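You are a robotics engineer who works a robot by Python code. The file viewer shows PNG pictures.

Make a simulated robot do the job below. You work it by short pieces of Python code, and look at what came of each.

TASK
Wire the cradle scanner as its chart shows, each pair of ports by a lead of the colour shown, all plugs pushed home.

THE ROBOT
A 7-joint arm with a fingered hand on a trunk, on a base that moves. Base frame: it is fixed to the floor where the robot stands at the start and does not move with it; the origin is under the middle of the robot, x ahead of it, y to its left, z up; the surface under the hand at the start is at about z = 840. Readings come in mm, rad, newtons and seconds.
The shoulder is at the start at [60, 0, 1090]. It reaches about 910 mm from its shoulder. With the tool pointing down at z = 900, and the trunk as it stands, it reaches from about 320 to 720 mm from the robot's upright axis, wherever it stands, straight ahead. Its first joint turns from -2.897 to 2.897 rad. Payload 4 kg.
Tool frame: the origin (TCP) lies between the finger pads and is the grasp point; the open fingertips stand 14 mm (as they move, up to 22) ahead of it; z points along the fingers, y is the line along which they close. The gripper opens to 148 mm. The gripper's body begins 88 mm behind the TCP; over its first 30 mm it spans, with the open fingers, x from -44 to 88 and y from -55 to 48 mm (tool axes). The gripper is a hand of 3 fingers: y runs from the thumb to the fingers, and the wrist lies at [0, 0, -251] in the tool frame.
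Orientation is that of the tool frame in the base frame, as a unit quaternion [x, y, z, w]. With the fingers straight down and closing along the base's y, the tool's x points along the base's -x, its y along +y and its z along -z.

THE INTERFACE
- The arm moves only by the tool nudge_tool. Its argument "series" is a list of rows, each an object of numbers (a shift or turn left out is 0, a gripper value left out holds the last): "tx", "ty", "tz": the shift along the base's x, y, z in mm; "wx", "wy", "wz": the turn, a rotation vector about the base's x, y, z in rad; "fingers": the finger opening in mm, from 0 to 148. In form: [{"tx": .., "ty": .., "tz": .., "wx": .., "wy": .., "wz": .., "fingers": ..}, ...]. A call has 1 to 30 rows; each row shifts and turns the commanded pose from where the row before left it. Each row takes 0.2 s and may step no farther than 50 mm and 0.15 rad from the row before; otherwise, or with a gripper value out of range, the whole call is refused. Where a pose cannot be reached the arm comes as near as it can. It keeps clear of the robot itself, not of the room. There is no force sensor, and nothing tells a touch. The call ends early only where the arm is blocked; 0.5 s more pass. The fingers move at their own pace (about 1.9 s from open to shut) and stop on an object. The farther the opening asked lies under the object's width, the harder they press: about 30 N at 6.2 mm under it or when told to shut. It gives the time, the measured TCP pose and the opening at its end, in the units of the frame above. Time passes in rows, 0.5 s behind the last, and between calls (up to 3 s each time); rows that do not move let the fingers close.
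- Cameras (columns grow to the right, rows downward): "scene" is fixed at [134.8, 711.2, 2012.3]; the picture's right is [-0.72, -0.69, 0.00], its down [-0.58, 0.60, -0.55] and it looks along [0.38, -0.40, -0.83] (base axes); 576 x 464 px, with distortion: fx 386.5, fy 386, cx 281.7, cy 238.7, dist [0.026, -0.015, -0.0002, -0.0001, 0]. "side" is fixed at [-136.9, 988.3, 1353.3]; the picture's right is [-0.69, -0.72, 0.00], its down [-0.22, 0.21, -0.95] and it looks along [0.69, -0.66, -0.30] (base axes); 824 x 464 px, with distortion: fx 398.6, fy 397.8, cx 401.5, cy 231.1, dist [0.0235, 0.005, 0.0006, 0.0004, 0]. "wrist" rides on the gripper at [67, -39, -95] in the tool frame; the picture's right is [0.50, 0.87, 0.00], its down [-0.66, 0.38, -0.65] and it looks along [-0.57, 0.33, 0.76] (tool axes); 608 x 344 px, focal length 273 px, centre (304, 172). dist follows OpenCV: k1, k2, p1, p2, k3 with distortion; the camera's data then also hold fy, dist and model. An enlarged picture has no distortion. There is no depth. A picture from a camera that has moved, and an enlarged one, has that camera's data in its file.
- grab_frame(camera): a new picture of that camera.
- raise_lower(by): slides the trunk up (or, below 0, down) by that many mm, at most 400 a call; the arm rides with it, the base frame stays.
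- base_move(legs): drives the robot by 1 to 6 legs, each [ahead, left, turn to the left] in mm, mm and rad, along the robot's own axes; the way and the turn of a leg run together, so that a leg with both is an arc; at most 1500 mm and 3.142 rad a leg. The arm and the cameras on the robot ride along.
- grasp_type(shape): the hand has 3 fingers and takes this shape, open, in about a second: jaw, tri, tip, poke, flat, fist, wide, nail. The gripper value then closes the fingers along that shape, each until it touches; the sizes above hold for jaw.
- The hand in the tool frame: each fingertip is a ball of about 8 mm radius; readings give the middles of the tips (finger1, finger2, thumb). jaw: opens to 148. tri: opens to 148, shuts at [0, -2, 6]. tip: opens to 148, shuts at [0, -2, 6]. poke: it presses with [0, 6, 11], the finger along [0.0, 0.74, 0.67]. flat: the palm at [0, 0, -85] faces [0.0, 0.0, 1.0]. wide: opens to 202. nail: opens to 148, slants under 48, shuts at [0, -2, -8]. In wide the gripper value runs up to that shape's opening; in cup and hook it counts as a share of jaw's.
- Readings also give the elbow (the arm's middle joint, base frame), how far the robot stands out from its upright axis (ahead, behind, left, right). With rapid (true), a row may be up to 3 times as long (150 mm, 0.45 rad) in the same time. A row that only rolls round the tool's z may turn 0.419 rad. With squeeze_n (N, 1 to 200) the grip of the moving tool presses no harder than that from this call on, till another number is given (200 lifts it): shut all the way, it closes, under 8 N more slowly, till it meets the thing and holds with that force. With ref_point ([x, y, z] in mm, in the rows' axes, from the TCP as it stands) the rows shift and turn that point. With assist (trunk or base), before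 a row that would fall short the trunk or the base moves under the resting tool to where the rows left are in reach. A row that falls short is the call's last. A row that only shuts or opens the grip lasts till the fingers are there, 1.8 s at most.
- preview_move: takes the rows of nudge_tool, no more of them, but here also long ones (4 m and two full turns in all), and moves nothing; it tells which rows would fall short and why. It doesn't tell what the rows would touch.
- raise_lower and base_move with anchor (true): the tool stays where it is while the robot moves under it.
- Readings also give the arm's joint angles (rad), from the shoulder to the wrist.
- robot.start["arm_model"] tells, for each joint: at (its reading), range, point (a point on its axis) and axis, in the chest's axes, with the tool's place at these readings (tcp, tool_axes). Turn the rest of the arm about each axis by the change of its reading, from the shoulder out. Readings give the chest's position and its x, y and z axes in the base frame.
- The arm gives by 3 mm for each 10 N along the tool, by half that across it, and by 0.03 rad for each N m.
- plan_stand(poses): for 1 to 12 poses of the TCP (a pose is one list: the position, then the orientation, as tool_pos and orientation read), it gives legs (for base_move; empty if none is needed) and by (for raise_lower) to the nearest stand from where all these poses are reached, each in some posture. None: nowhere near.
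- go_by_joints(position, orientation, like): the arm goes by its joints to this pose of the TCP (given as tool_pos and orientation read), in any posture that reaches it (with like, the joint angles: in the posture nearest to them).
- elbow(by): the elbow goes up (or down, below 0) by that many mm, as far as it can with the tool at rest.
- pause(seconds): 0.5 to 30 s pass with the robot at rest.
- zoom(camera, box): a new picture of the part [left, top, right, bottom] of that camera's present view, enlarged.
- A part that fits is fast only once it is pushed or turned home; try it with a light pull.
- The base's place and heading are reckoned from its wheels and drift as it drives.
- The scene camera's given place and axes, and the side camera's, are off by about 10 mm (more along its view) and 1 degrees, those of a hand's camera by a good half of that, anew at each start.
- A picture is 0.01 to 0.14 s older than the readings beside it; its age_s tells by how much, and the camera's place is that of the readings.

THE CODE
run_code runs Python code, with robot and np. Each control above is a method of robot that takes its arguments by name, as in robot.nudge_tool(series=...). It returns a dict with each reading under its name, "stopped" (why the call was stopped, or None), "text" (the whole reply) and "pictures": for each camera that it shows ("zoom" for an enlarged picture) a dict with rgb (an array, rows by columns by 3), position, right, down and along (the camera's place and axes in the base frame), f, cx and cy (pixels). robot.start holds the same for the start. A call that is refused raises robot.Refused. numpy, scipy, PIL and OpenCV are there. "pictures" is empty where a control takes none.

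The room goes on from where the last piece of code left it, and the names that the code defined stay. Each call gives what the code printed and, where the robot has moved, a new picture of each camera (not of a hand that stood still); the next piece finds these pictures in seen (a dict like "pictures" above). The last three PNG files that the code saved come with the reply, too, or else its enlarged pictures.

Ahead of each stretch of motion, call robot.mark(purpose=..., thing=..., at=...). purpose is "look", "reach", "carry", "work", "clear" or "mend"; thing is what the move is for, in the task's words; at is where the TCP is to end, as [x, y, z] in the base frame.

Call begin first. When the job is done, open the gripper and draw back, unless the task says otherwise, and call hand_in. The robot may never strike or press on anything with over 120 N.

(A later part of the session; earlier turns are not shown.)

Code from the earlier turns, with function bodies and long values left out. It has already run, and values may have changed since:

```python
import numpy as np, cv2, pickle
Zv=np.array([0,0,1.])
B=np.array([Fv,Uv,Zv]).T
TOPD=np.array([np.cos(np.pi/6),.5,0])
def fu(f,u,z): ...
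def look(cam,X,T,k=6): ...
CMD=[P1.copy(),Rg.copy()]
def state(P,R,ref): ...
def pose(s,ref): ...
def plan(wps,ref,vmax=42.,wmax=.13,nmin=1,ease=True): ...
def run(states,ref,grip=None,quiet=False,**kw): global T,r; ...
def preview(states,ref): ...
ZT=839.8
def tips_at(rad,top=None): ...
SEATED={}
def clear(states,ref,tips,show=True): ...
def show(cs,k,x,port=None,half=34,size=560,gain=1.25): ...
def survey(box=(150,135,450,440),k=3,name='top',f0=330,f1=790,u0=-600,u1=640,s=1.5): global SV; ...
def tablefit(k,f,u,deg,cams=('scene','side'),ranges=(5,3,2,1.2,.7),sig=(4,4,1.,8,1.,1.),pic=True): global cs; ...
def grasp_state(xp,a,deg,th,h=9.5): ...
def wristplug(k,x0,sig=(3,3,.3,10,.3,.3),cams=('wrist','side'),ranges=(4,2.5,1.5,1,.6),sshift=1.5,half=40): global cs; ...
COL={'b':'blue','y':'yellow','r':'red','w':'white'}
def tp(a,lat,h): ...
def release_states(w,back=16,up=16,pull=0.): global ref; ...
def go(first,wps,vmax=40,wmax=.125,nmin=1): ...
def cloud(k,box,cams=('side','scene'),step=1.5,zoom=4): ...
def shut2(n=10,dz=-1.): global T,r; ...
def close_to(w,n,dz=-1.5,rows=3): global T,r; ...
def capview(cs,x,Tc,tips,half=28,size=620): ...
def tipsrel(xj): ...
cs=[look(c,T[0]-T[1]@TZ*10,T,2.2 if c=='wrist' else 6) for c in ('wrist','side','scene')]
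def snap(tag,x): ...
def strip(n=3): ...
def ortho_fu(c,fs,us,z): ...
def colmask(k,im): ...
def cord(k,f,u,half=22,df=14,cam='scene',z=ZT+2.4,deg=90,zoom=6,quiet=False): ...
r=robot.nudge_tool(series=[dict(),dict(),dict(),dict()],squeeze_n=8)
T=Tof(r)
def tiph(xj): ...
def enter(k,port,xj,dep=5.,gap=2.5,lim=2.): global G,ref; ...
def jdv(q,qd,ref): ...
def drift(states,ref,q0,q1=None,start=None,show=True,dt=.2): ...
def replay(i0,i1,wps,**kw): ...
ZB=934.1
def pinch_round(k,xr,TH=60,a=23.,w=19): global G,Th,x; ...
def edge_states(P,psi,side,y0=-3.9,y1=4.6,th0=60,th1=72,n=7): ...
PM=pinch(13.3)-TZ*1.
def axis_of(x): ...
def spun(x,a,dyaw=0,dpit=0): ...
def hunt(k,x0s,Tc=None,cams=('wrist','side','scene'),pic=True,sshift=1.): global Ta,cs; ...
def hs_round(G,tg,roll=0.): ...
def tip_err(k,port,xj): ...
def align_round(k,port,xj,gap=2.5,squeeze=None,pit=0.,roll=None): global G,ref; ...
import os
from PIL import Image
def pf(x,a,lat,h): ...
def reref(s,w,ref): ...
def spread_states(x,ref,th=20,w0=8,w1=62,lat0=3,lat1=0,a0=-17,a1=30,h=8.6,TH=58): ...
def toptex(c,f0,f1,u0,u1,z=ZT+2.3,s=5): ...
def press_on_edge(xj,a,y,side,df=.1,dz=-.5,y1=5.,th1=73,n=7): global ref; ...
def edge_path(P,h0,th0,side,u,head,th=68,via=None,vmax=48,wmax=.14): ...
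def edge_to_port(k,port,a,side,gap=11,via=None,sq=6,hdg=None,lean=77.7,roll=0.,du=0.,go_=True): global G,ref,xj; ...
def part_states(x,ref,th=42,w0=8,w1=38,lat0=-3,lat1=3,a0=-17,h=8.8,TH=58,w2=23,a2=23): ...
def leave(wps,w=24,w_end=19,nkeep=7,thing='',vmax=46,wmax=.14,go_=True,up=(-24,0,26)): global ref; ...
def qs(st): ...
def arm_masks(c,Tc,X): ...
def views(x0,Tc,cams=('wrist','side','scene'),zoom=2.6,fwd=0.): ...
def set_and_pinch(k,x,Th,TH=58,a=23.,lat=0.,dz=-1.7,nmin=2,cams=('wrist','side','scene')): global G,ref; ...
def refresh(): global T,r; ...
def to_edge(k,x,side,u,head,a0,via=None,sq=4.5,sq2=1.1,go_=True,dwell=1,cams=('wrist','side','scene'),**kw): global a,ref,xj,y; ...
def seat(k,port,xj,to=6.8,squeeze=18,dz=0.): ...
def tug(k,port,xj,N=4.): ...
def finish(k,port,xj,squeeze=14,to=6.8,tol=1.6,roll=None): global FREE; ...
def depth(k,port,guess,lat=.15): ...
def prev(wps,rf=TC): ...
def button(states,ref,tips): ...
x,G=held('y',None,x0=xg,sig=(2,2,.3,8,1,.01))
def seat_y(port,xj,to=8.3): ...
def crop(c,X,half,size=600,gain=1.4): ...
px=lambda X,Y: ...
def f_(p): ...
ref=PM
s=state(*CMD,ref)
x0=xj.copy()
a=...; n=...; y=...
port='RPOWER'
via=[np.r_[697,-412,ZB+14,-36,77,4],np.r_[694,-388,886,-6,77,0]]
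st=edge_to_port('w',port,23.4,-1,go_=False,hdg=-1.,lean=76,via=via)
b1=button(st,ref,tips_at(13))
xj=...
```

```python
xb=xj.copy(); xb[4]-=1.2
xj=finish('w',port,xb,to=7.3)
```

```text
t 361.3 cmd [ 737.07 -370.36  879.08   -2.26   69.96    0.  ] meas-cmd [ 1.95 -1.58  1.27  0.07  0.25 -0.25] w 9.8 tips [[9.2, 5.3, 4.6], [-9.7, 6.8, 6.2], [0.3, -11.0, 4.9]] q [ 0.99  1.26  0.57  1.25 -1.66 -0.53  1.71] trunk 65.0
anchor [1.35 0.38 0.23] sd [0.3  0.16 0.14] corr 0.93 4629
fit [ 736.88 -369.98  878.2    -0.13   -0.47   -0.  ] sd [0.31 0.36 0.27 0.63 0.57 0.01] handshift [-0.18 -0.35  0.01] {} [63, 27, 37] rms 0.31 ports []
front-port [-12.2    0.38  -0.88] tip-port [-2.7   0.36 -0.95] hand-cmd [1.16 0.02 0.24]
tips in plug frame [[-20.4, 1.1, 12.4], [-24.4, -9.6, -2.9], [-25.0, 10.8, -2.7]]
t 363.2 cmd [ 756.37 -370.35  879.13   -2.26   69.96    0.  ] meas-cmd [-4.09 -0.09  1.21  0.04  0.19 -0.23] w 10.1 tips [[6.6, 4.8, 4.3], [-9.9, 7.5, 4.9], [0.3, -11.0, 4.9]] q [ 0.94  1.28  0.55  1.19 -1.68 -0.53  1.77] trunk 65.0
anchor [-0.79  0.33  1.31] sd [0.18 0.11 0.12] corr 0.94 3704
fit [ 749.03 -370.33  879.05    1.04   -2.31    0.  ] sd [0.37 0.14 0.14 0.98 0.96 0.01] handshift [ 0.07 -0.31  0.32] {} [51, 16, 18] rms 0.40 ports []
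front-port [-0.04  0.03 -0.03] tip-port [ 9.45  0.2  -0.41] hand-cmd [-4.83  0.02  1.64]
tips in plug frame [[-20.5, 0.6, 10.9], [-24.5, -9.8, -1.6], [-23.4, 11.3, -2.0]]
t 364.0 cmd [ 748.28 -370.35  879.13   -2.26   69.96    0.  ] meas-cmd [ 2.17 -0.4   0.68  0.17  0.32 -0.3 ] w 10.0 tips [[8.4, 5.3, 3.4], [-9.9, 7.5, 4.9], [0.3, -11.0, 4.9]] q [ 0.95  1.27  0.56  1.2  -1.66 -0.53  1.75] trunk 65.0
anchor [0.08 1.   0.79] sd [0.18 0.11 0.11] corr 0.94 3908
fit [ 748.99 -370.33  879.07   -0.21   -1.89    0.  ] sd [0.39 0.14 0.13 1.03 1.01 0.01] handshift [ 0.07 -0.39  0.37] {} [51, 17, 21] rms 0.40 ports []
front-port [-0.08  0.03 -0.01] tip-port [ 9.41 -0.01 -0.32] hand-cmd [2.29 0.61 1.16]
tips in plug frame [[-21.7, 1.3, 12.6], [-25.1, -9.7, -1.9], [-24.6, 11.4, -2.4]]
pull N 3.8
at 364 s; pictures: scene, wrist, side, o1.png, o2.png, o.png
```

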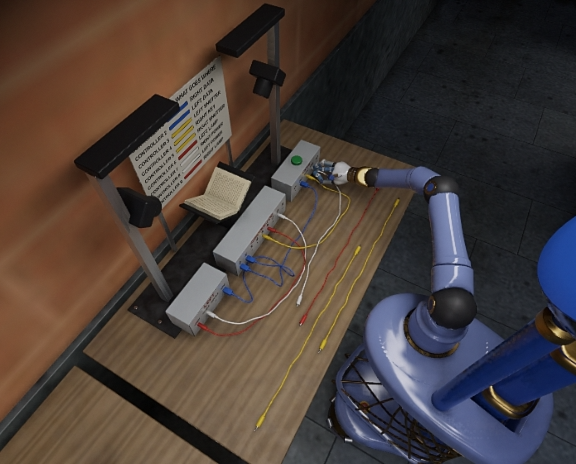

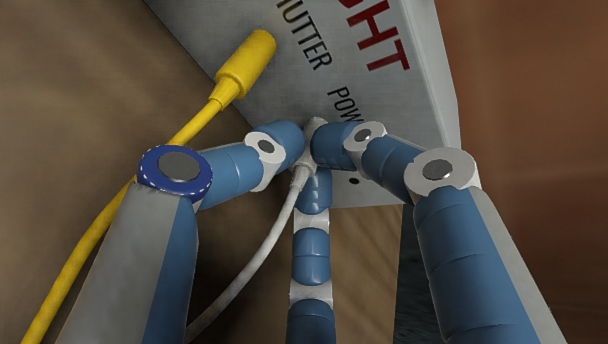

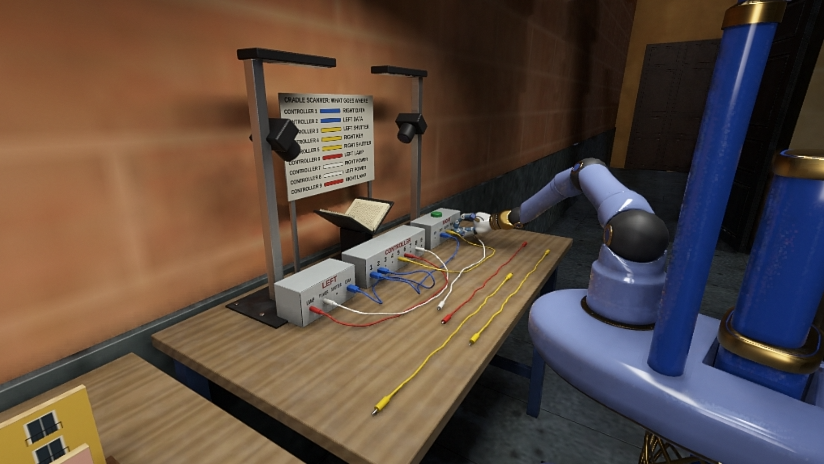

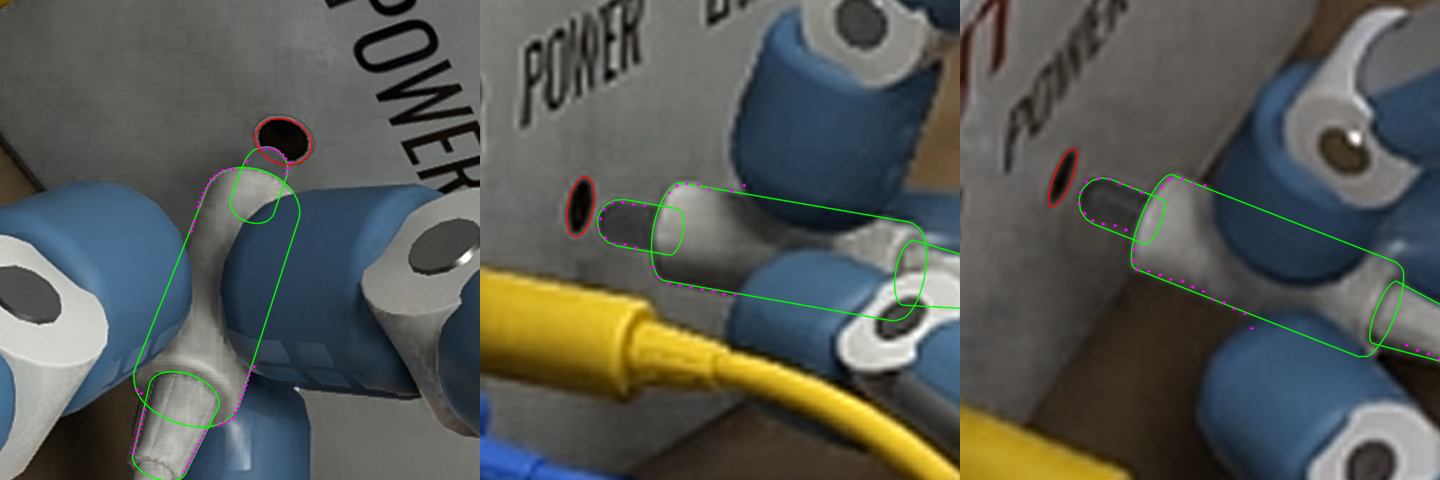

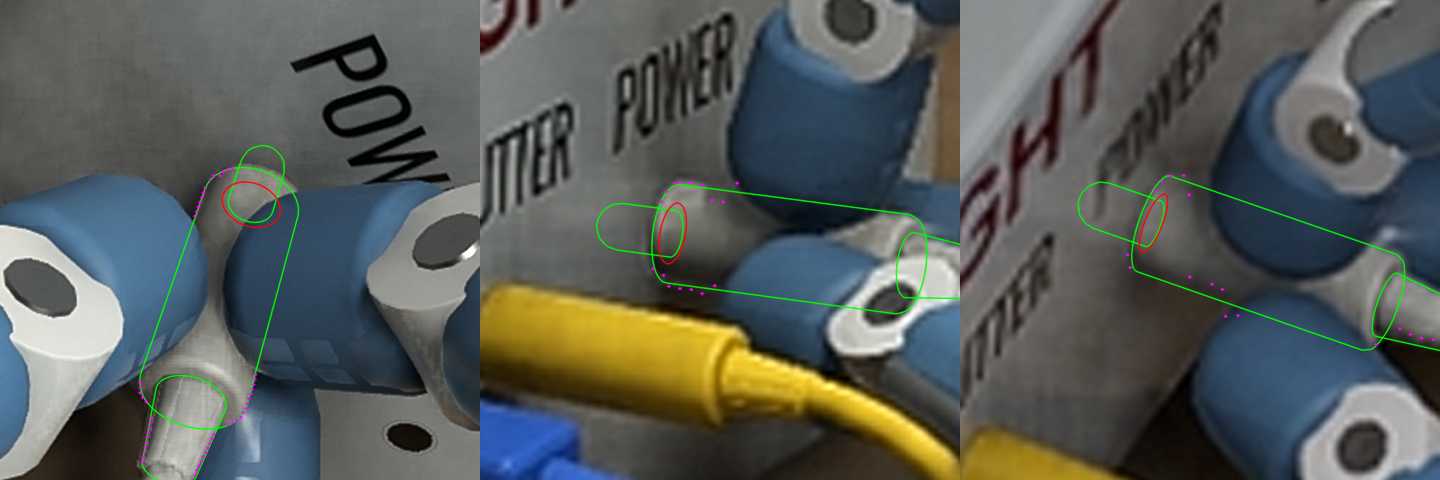

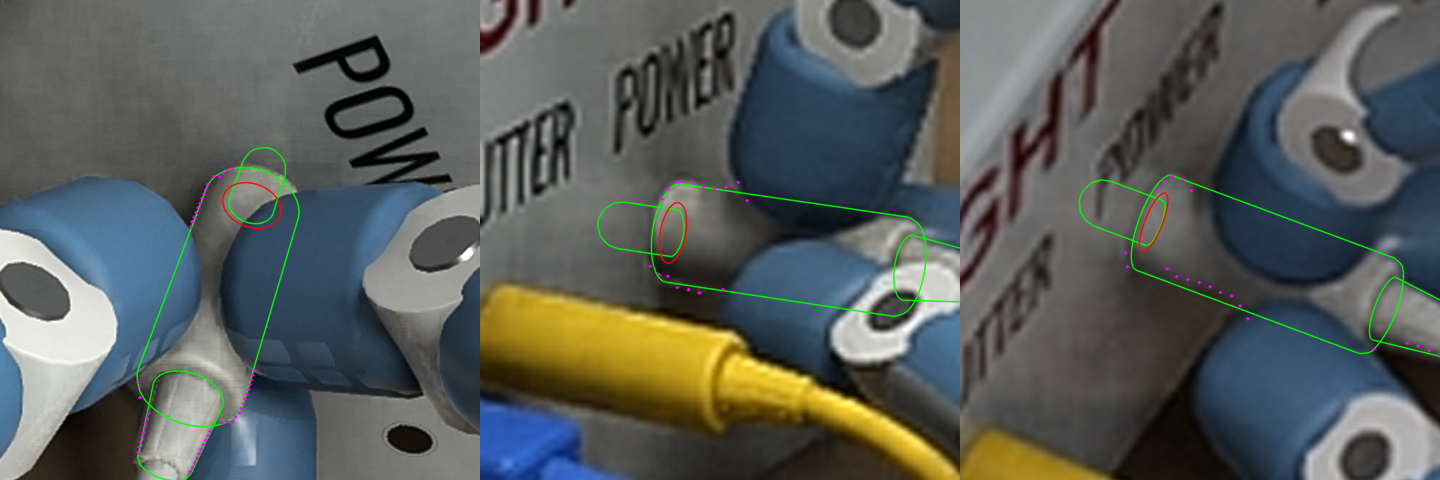

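```python
SEATED['RPOWER']='w'
survey(); print(B.T@np.array(r['elbow']))
```

```text
[ 264.07 -217.5  1157.9 ]
at 364 s; pictures: top.png
```

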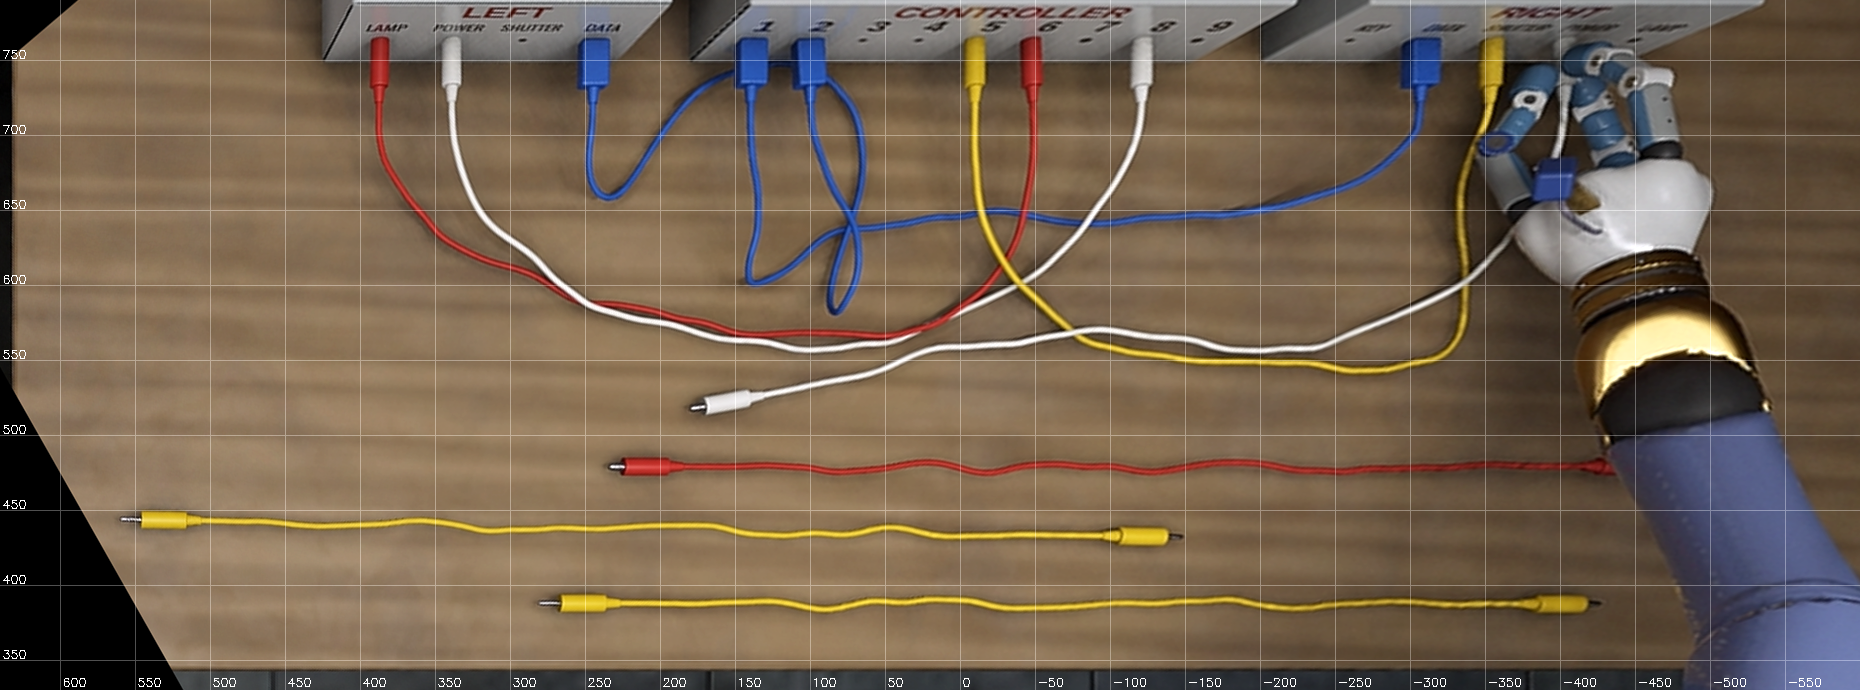

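```python
k='w'; xw=tablefit('w',519,172,102); xr=xw.copy(); xr[2]=ZT+5.8; xr[4:]=0
for u in (145,125,105): cord('w',560,u,half=10,df=9)
gs=grasp_state(xr,22,xr[3],47,11.)
wps=[np.r_[640,-270,960,22,66,0],np.r_[560,0,935,72,56,0],gs+[3,-14,38,-3,2,0],gs+[0,0,11,0,0,0]]
st=leave(wps,go_=False,up=(-24,-5,26)); print(len(st)); qs(st); clear(st[3:],ref,tips_at(19)); preview(st,ref)
```

```text
fit [518.82 172.01 845.83 100.61   0.48  -0.12] sd [0.17 0.37 0.27 0.36 0.58 1.  ] handshift [0. 0. 0.] {} [77, 64] rms 0.26 ports []
cord scene [563.59 145.   842.2 ] heading 87.1 width 3.4 n 21 rms 0.05
cord scene [561.49 125.   842.2 ] heading 78.3 width 3.6 n 21 rms 0.07
cord scene [557.38 105.   842.2 ] heading 86.0 width 3.4 n 21 rms 0.06
20
[[ -2.26  69.96   0.96   1.27   0.55   1.21  -1.67  -0.53   1.75   0.  ]
 [ -2.26  68.75   0.96   1.23   0.53   1.23  -1.69  -0.53   1.8    0.  ]
 [  3.9   66.49   1.02   1.04   0.48   1.4   -1.82  -0.64   1.93   0.  ]
 [ 18.9   66.15   1.03   0.94   0.45   1.48  -2.01  -0.86   2.     0.  ]
 [ 33.82  64.6    1.01   0.89   0.44   1.56  -2.15  -1.01   1.96   0.  ]
 [ 48.53  61.67   0.95   0.83   0.45   1.66  -2.28  -1.08   1.92   0.  ]
 [ 63.13  58.16   0.86   0.78   0.47   1.75  -2.39  -1.1    1.88   0.  ]
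 [ 77.72  54.66   0.73   0.76   0.5    1.83  -2.5   -1.08   1.86   0.  ]
 [ 92.26  50.98   0.56   0.77   0.53   1.88  -2.6   -1.02   1.85   0.  ]
 [100.12  47.45   0.44   0.83   0.52   1.88  -2.68  -0.93   1.85   0.  ]
 [100.61  47.     0.42   0.84   0.52   1.88  -2.69  -0.92   1.85   0.  ]]
clearance {'table': (13.5, 'tip1', 16)}
20 rows; every row is in reach
fingertips at the last pose, as now bent (base frame): [[470.0, 279.0, 876.0], [484.0, 275.0, 865.0], [465.0, 267.0, 865.0]]
at 364 s; pictures: scene, wrist, side, o.png
```

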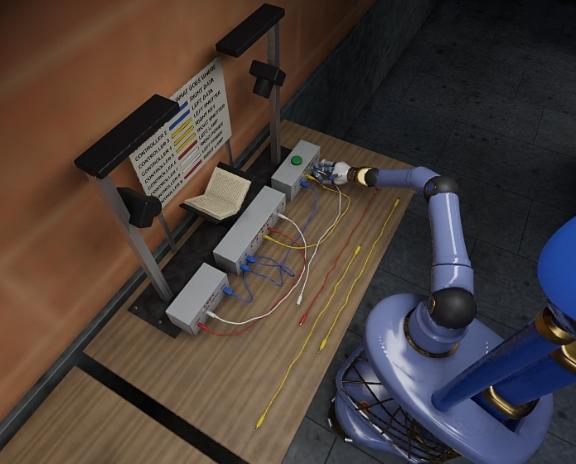

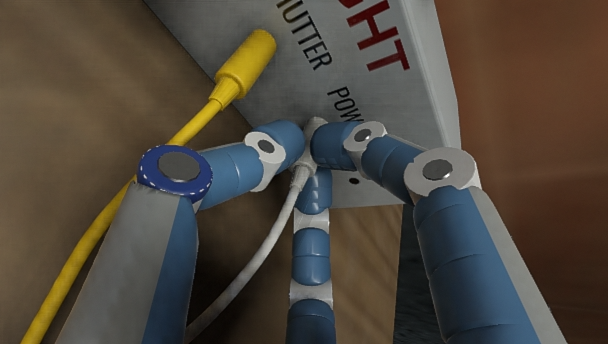

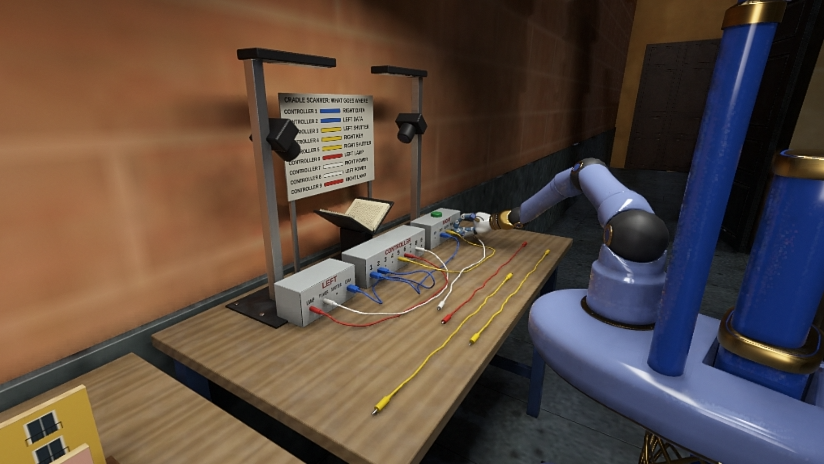

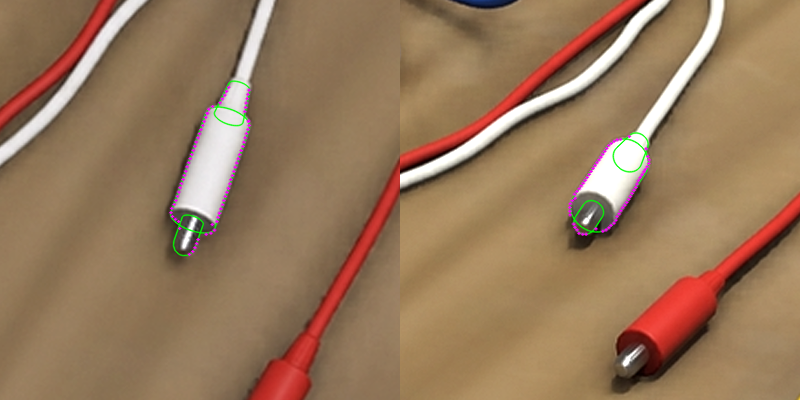

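```python
lib='''
def edge_path(P,h0,th0,side,u,head,th=68,via=None,vmax=48,wmax=.14,zend=1.6,rise=32):
    end=np.r_[749.8,u,ZB+5.8+zend,head,th,-side*14]
    t1=.12; a_=np.r_[P[:2]+(end[:2]-P[:2])*t1,P[2]+rise,h0+(head-h0)*.15,th0+(th-th0)*.35,0]
    d=end[:2]-P[:2]; b_=np.r_[end[:2]-d/d[0]*28,ZB+16.5,head+(h0-head)*.12,th,-side*10]
    return plan([a_]+(via or [])+[b_,end],ref,vmax=vmax,wmax=wmax)
def to_edge(k,x,side,u,head,a0,via=None,sq=4.5,sq2=1.1,go_=True,dwell=1,ddz=-.3,cams=('wrist','side','scene'),**kw):
    """carry the pinched plug till it rests on the box's edge, and press it up between the tips"""
    global ref,xj,a,y
    ref=PM-TOPD*2.9; s=state(*CMD,ref)
    st=[s+[0,0,ddz,0,0,0]]*dwell+edge_path(s[:3],s[3],s[4],side,u,head,via=via,**kw)
    if not go_: return st
    robot.mark(purpose='carry',thing='%s plug to the edge of the box, to seat it between three fingertips'%COL[k],at=list(pose(st[-1],ref)[0]))
    run(st,ref,squeeze_n=sq)
    x0=np.r_[st[-1][:4],0,0]; x0[:3]+=(a0+.5)*axis_of(x0)
    xj,a,y,n=hunt(k,[spun(x0,a0+.5,dy,p) for dy,p in ((0,0),(0,8),(side*4,14),(-side*3,14),(0,21))],cams=cams,Tc=(T[0]*.7+CMD[0]*.3,T[1]))
    os.replace('o.png','o1.png'); P=xj[:3]-a*axis_of(xj); print('P',P)
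    ok=n>45 and 17<a<28 and -7.5<y<3 and abs(xj[3]-head)<14 and abs(P[0]-749.8)<3.5
    if not ok: print('NOT OK',n,a,y); return False
    return press(k,side,sq2,cams)
def press(k,side,sq2=1.1,cams=('wrist','side','scene')):
    global xj,a,y
    st,Pt=press_on_edge(xj,a,y,side,df=-.4 if side>0 else -.9,y1=4.6); print('Pt',Pt)
    st=[s_+[0,side*1.8*i/(len(st)-1),0,0,0,0] for i,s_ in enumerate(st)]; Pt[1]+=side*1.2
    robot.mark(purpose='work',thing='%s plug, pressed on the edge up between the fingertips'%COL[k],at=list(pose(st[-1],ref)[0]))
    run(st,ref,squeeze_n=sq2)
    x0=np.r_[Pt+[0,0,1.2],xj[3],0,0]; x0[:3]+=a*axis_of(x0)
    xj,a,y,n=hunt(k,[spun(x0,a,dy,p) for dy,p in ((0,-3),(-4,3),(0,4),(4,3),(0,11))],cams=cams,Tc=(T[0]*.7+CMD[0]*.3,T[1]))
    return True
'''
open('lib36.py','w').write(lib); exec(lib,globals())
print(PM,TOPD,G[0]-22.8*G[1][:,0])
gs=grasp_state(xr,22.5,xr[3]-2,50,7.4)
wps=[np.r_[640,-270,960,22,66,0],np.r_[560,0,935,72,57,0],gs+[3,-14,38,-3,2,0],gs+[0,0,13,0,0,0]]
st=leave(wps,up=(-24,-5,26),thing='other white plug')
x,Th=wristplug('w',xr,sig=(1,1,.2,3,.3,.01),cams=('wrist','side','scene'),half=50)
```

```text
[-5.76 -3.33  5.  ] [0.87 0.5  0.  ] [-1.54  0.31  7.46]
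t 369.0 cmd [522.96 149.89 860.2   98.61  50.     0.  ] meas-cmd [ 2.37 -2.49 -0.26 -0.07 -0.11 -0.07] w 18.8 tips [[16.1, 9.2, 5.0], [-14.6, 9.0, 5.5], [0.2, -17.5, 6.1]] q [ 0.38  0.84  0.43  1.87 -2.56 -0.96  1.75] trunk 65.0
fit [518.85 171.89 845.61 100.51  -0.     0.  ] sd [0.13 0.33 0.16 0.24 0.27 0.01] handshift [ 0.79  0.   -0.76] {} [102, 65, 47] rms 0.28 ports []
hand-cmd [ 1.97 -1.23 -0.89] tips in plug frame [[-7.2, -2.2, 35.2], [-24.5, -16.8, 14.5], [-23.3, 13.5, 13.8]]
at 369 s; pictures: scene, wrist, side, o.png
```

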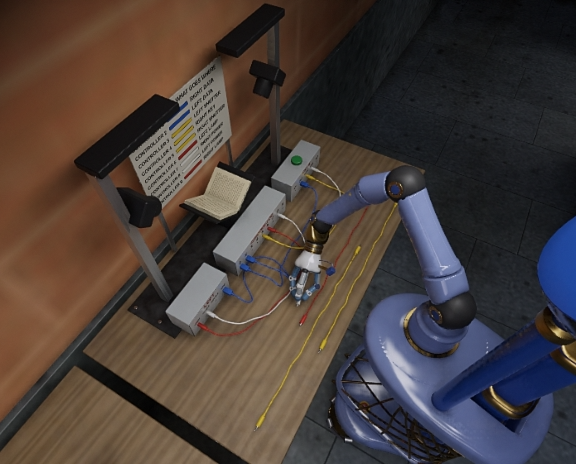

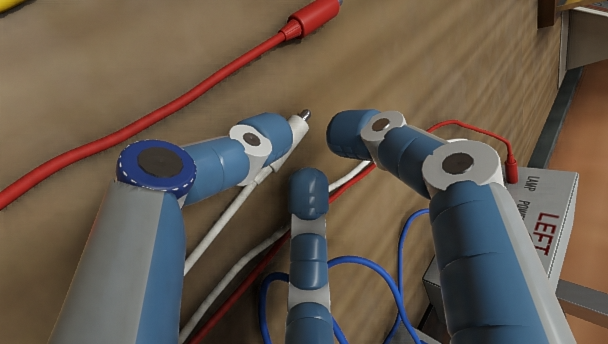

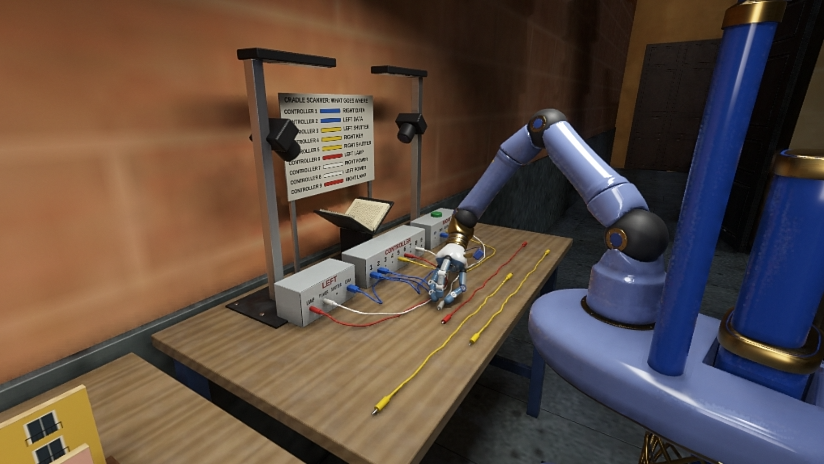

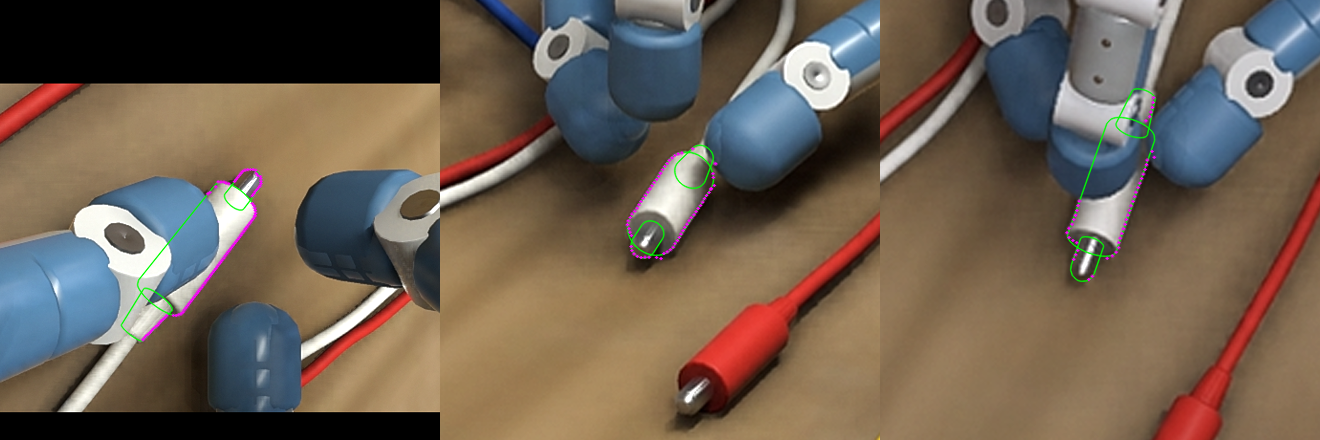

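```python
xg=x.copy(); xg[3]-=1.5
x=set_and_pinch('w',xg,Th,TH=51,a=22.3,lat=1.,dz=-1.8,nmin=4)
st=to_edge('w',x,1,72,54,22.3,go_=False,rise=36); print(np.round(st,0)); qs(st); w_=clear(st[2:],ref,tips_at(15.7,12.7)); w2_=clear([np.r_[749.4,73,933.8,54,73,-30]],PM,tips_at(13.5,12.7))
```

```text
t 370.8 cmd [519.78 150.69 846.11  99.01  51.     0.  ] meas-cmd [ 2.69 -1.53  1.41 -0.04  0.25 -0.09] w 15.0 tips [[9.9, 7.0, 3.6], [-11.0, 6.6, 5.3], [0.3, -13.4, 4.8]] q [ 0.34  0.87  0.37  1.86 -2.52 -0.98  1.68] trunk 65.0
fit [517.16 170.82 845.46 100.21  -4.17  -0.  ] sd [0.21 0.42 0.29 0.86 1.14 0.01] handshift [ 0.84 -0.29 -0.04] {} [93, 31, 28] rms 0.43 ports []
change [-1.69 -1.07 -0.14  1.2  -4.17 -0.  ] tips in plug frame [[-11.9, -2.3, 18.2], [-21.1, -12.2, 2.2], [-21.1, 10.8, 2.3]]
[[520. 149. 846.  99.  51.   0.]
 [525. 148. 855.  98.  52.   0.]
 [539. 143. 874.  94.  56.   0.]
 [567. 134. 895.  88.  59.  -0.]
 [599. 123. 912.  82.  62.  -2.]
 [633. 111. 927.  76.  64.  -4.]
 [669.  99. 940.  69.  66.  -6.]
 [704.  87. 949.  63.  68.  -8.]
 [731.  78. 950.  58.  68. -11.]
 [745.  73. 944.  55.  68. -13.]
 [750.  72. 942.  54.  68. -14.]]
[[99.01 51.    0.34  0.87  0.37  1.87 -2.51 -0.97  1.68  0.  ]
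 [97.72 52.45  0.36  0.86  0.38  1.86 -2.5  -1.    1.69  0.  ]
 [94.23 55.63  0.4   0.86  0.39  1.84 -2.45 -1.04  1.71  0.  ]
 [88.24 59.09  0.44  0.86  0.41  1.8  -2.38 -1.07  1.73  0.  ]
 [81.97 61.87  0.47  0.87  0.43  1.76 -2.3  -1.07  1.75  0.  ]
 [75.61 64.27  0.5   0.88  0.46  1.72 -2.21 -1.04  1.75  0.  ]
 [69.18 66.28  0.52  0.89  0.48  1.68 -2.12 -0.98  1.73  0.  ]
 [62.74 67.71  0.53  0.91  0.51  1.65 -2.03 -0.91  1.7   0.  ]
 [57.59 68.    0.53  0.93  0.54  1.64 -1.95 -0.82  1.64  0.  ]
 [54.85 68.    0.54  0.95  0.56  1.63 -1.9  -0.76  1.57  0.  ]
 [54.   68.    0.54  0.96  0.57  1.63 -1.88 -0.73  1.54  0.  ]]
 [54.   68.    0.54  0.96  0.57  1.63 -1.88 -0.73  1.54  0.  ]]
clearance {'box1': (2.8, 'tip2', 8)}
clearance {'box1': (-2.5, 'tip1', 0)}
at 371 s; pictures: scene, wrist, side, o.png
```

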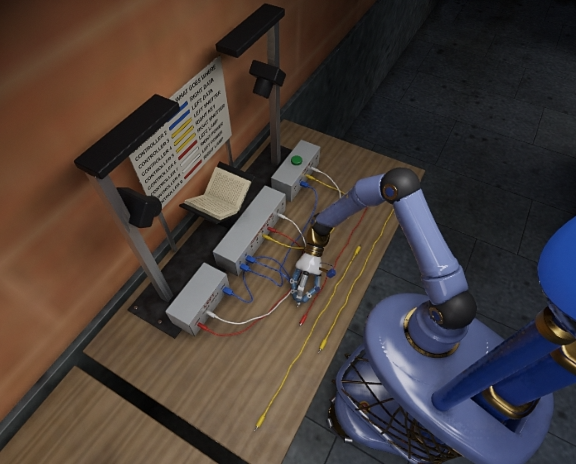

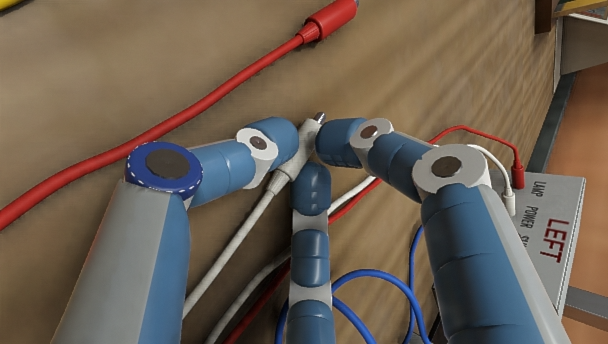

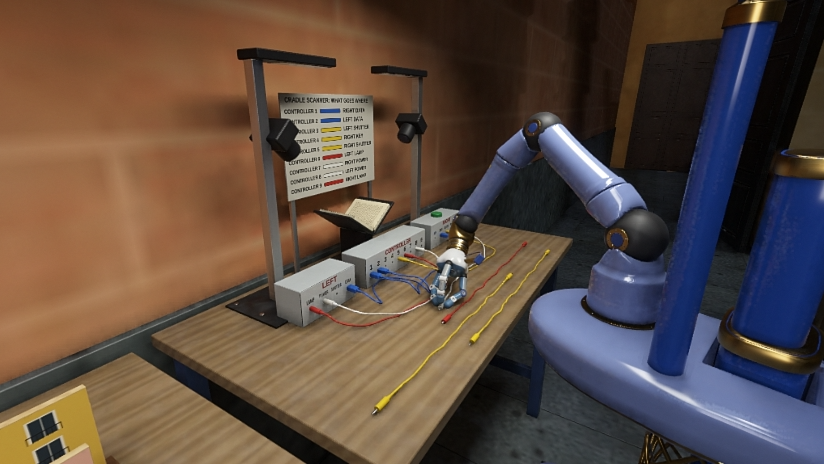

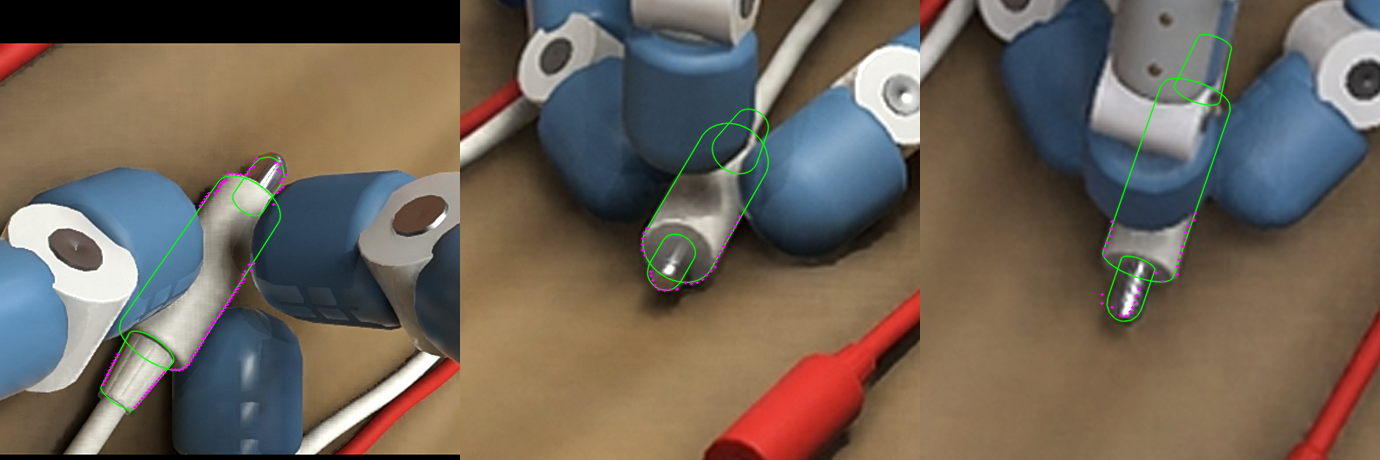

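```python
ok=to_edge('w',x,1,72,55,22.3,rise=36,wmax=.147,vmax=49,ddz=0.); print(ok)
```

```text
t 373.2 cmd [749.8  72.  941.5  55.   68.  -14. ] meas-cmd [ 4.63 -0.35  2.1   0.04  0.09 -0.16] w 11.5 tips [[7.4, 3.5, 3.1], [-9.3, 7.5, 4.9], [0.2, -13.1, 5.5]] q [ 0.51  0.97  0.54  1.59 -1.9  -0.77  1.57] trunk 65.0
fit [763.33  91.34 948.94  60.54  12.2   -0.  ] sd [0.38 0.47 0.3  1.61 1.33 0.01] handshift [-0.45 -0.72  0.51] {} [67, 16, 32] rms 0.32 ports []
tips in plug frame [[-14.9, 3.7, 14.5], [-21.1, -10.4, 6.6], [-20.9, 10.9, -1.2]] a 21.0 y -2.6 hand-cmd [ 2.77 -0.97  1.98]
P [753.23  73.46 944.5 ]
Pt [748.58  73.46 939.4 ]
t 376.0 cmd [747.8   73.62 932.46  55.    73.   -30.  ] meas-cmd [ 0.32 -1.59  2.9  -0.21  0.23 -0.27] w 11.1 tips [[10.4, 6.4, 4.8], [-10.2, 12.8, 6.1], [0.8, -11.4, 4.8]] q [ 0.63  1.07  0.67  1.67 -1.78 -0.73  1.06] trunk 65.0
fit [761.64  92.97 940.44  63.26   0.39  -0.  ] sd [0.31 0.38 0.22 1.45 0.41 0.01] handshift [ 0.57 -0.99  0.8 ] {} [73, 48, 26] rms 0.32 ports []
tips in plug frame [[-18.5, 10.0, 10.8], [-24.5, -10.3, 6.4], [-23.4, 11.5, -8.8]] a 24.0 y 0.6 hand-cmd [ 0.76 -2.09  2.81]
True
at 376 s; pictures: scene, wrist, side, o1.png, o.png
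```

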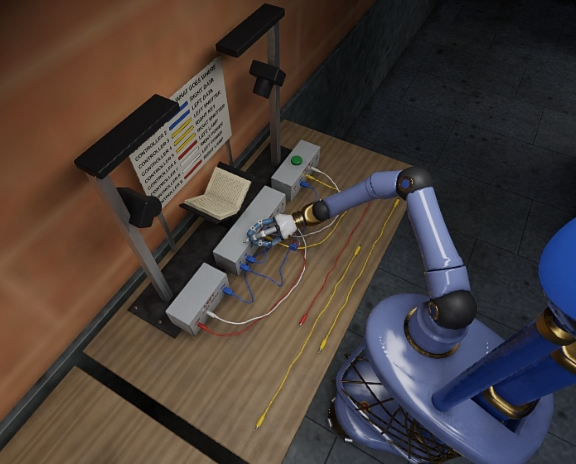

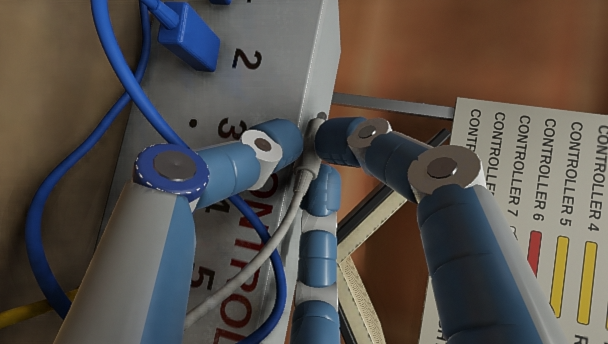

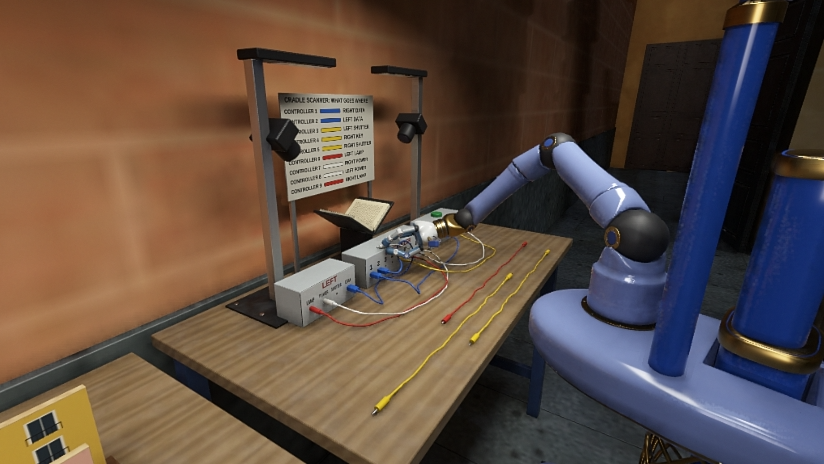

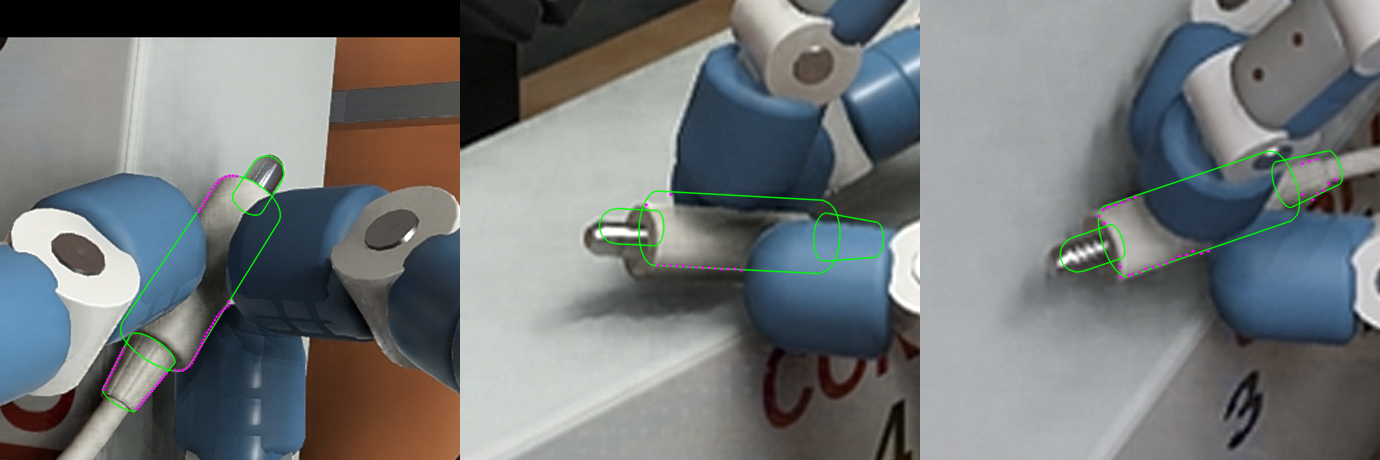

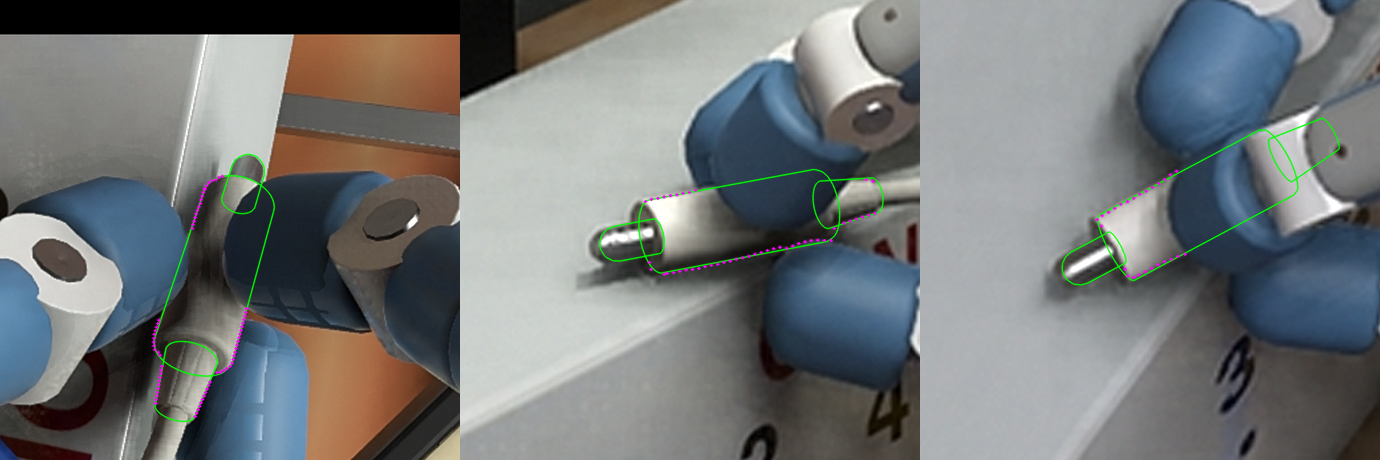

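```python
cen=fu(720,50,915)
cw=look('wrist',fu(735,40,925),T,1.0); c2=look('scene',cen,T,6); c3=look('side',cen,T,6)
Image.fromarray(np.hstack([crop(c2,cen,125,900,1.3),crop(c3,cen,125,900,1.3)])).save('z.png')
Image.fromarray(np.clip(cw['rgb']*1.4,0,255).astype(np.uint8)).resize((1216,688),Image.LANCZOS).save('z2.png')
```

```text
at 376 s; pictures: z.png, z2.png
```

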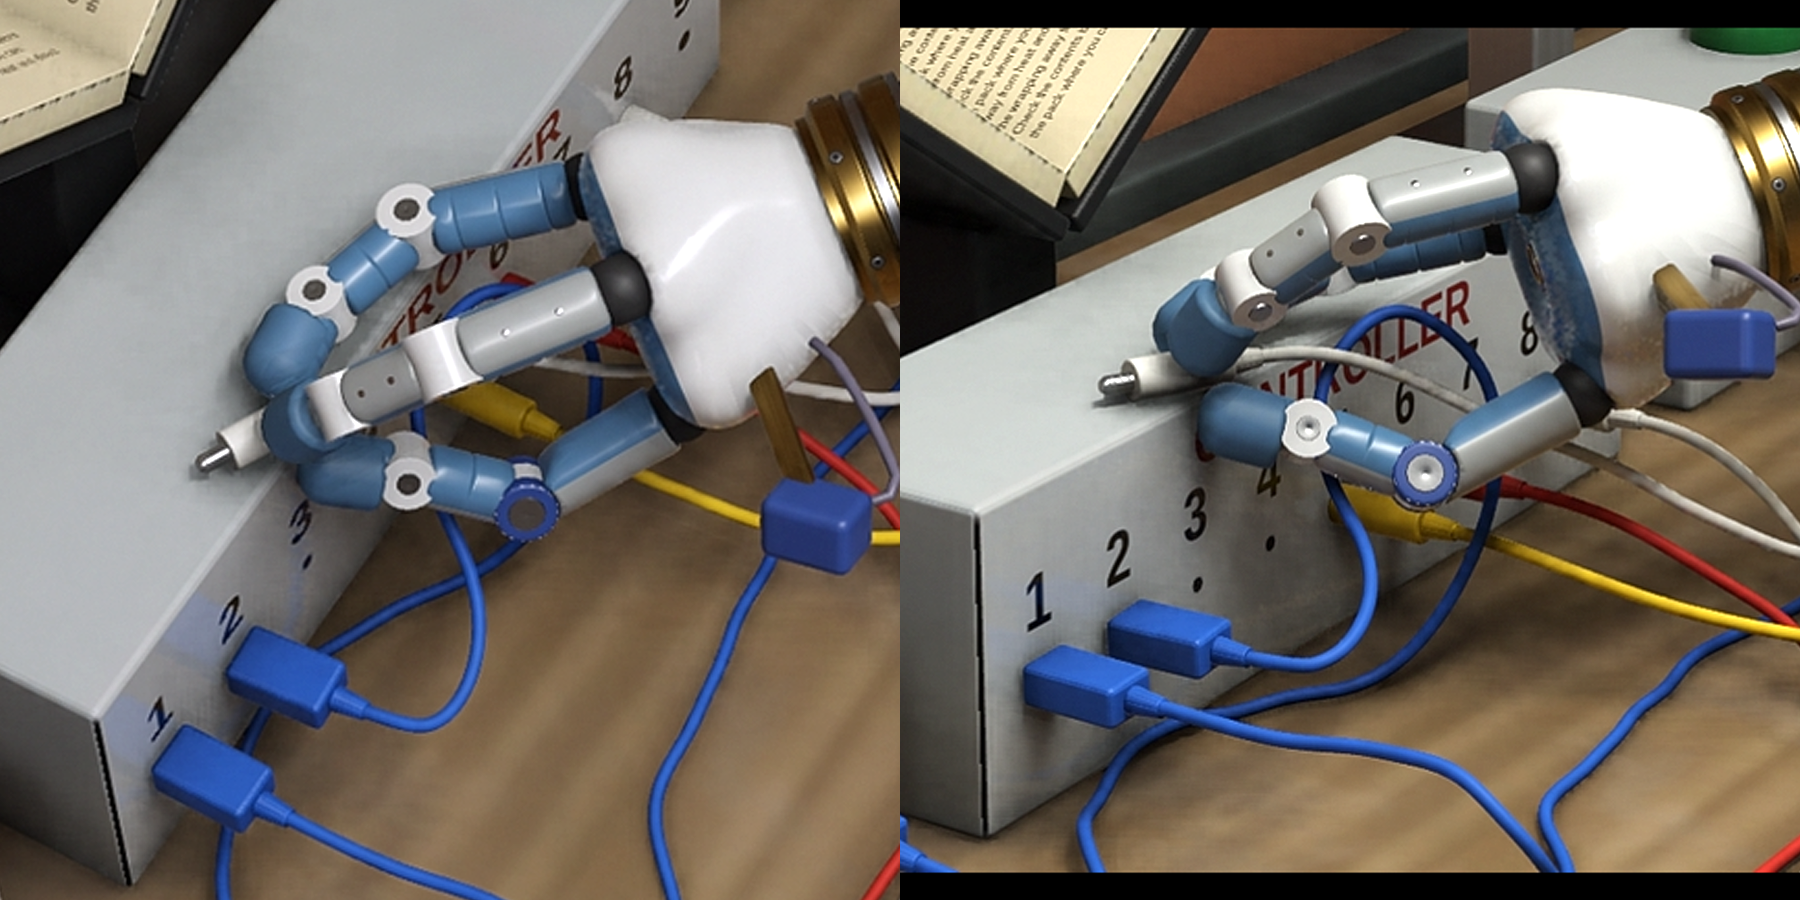

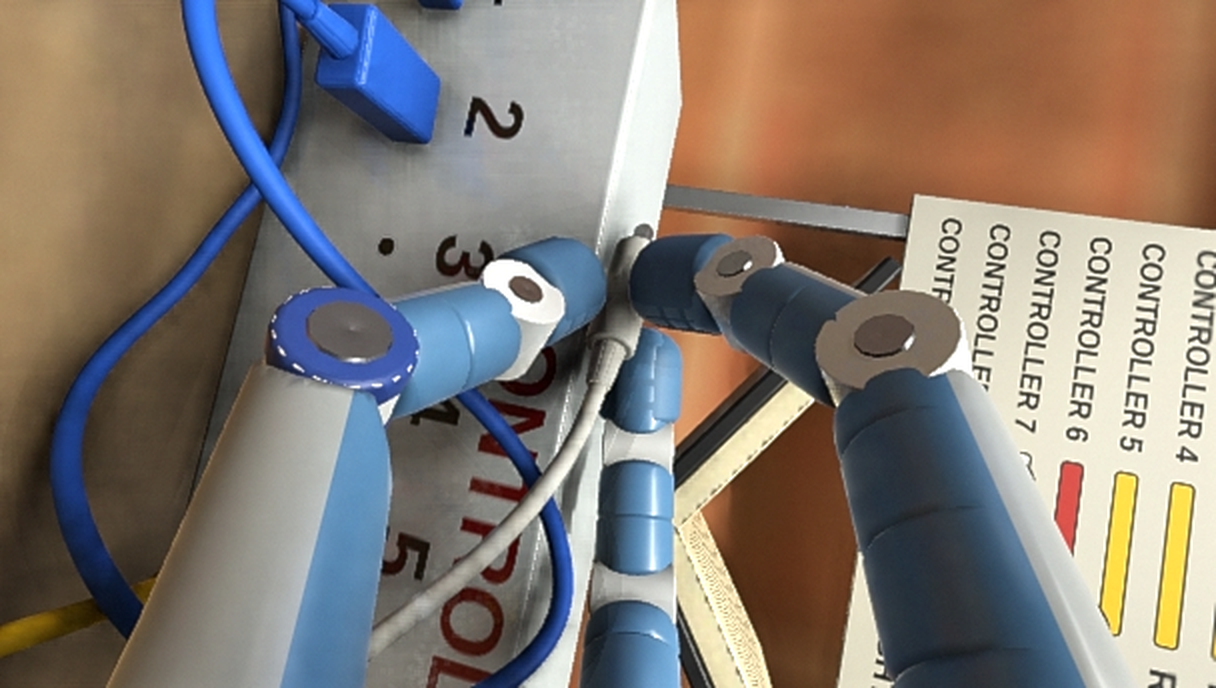

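```python
ref=PM; s=state(*CMD,ref)
robot.mark(purpose='work',thing='white plug, centred between the fingertips on the edge',at=list(CMD[0]+Zv*3))
run([s+[0,0,1.6,0,0,0],s+[0,0,3.4,0,0,0]],ref,squeeze_n=2.8)
x0=xj.copy(); x0[:3]+=.8*axis_of(x0); x1=x0.copy(); x1[0]-=2
xj,a,y,n=hunt('w',[spun(x0,24.5,dy,p) for dy,p in ((0,0),(-4,3))]+[spun(x1,24.5,dy,p) for dy,p in ((0,2),(-4,4),(-6,9))],Tc=(T[0]*.7+CMD[0]*.3,T[1])); print(xj[:3]-a*axis_of(xj),n)
```

```text
t 376.7 cmd [747.8   73.62 935.86  55.    73.   -30.  ] meas-cmd [ 0.82 -3.68  1.29 -0.22  0.1  -0.19] w 10.1 tips [[11.0, 7.0, 5.9], [-10.9, 6.5, 5.6], [0.6, -14.9, 7.3]] q [ 0.63  1.06  0.67  1.67 -1.78 -0.73  1.06] trunk 65.0
fit [763.42  91.69 944.95  43.17   5.18  -0.  ] sd [0.34 0.35 0.29 0.79 0.46 0.01] handshift [-0.17  0.74  1.56] {} [74, 48, 23] rms 0.41 ports []
tips in plug frame [[-19.1, 5.9, 11.5], [-22.1, -13.2, 1.2], [-26.0, 7.0, -11.8]] a 24.1 y 6.1 hand-cmd [ 0.39 -1.83  2.45]
[745.94  75.29 942.78] 145
at 377 s; pictures: scene, wrist, side, o.png
```

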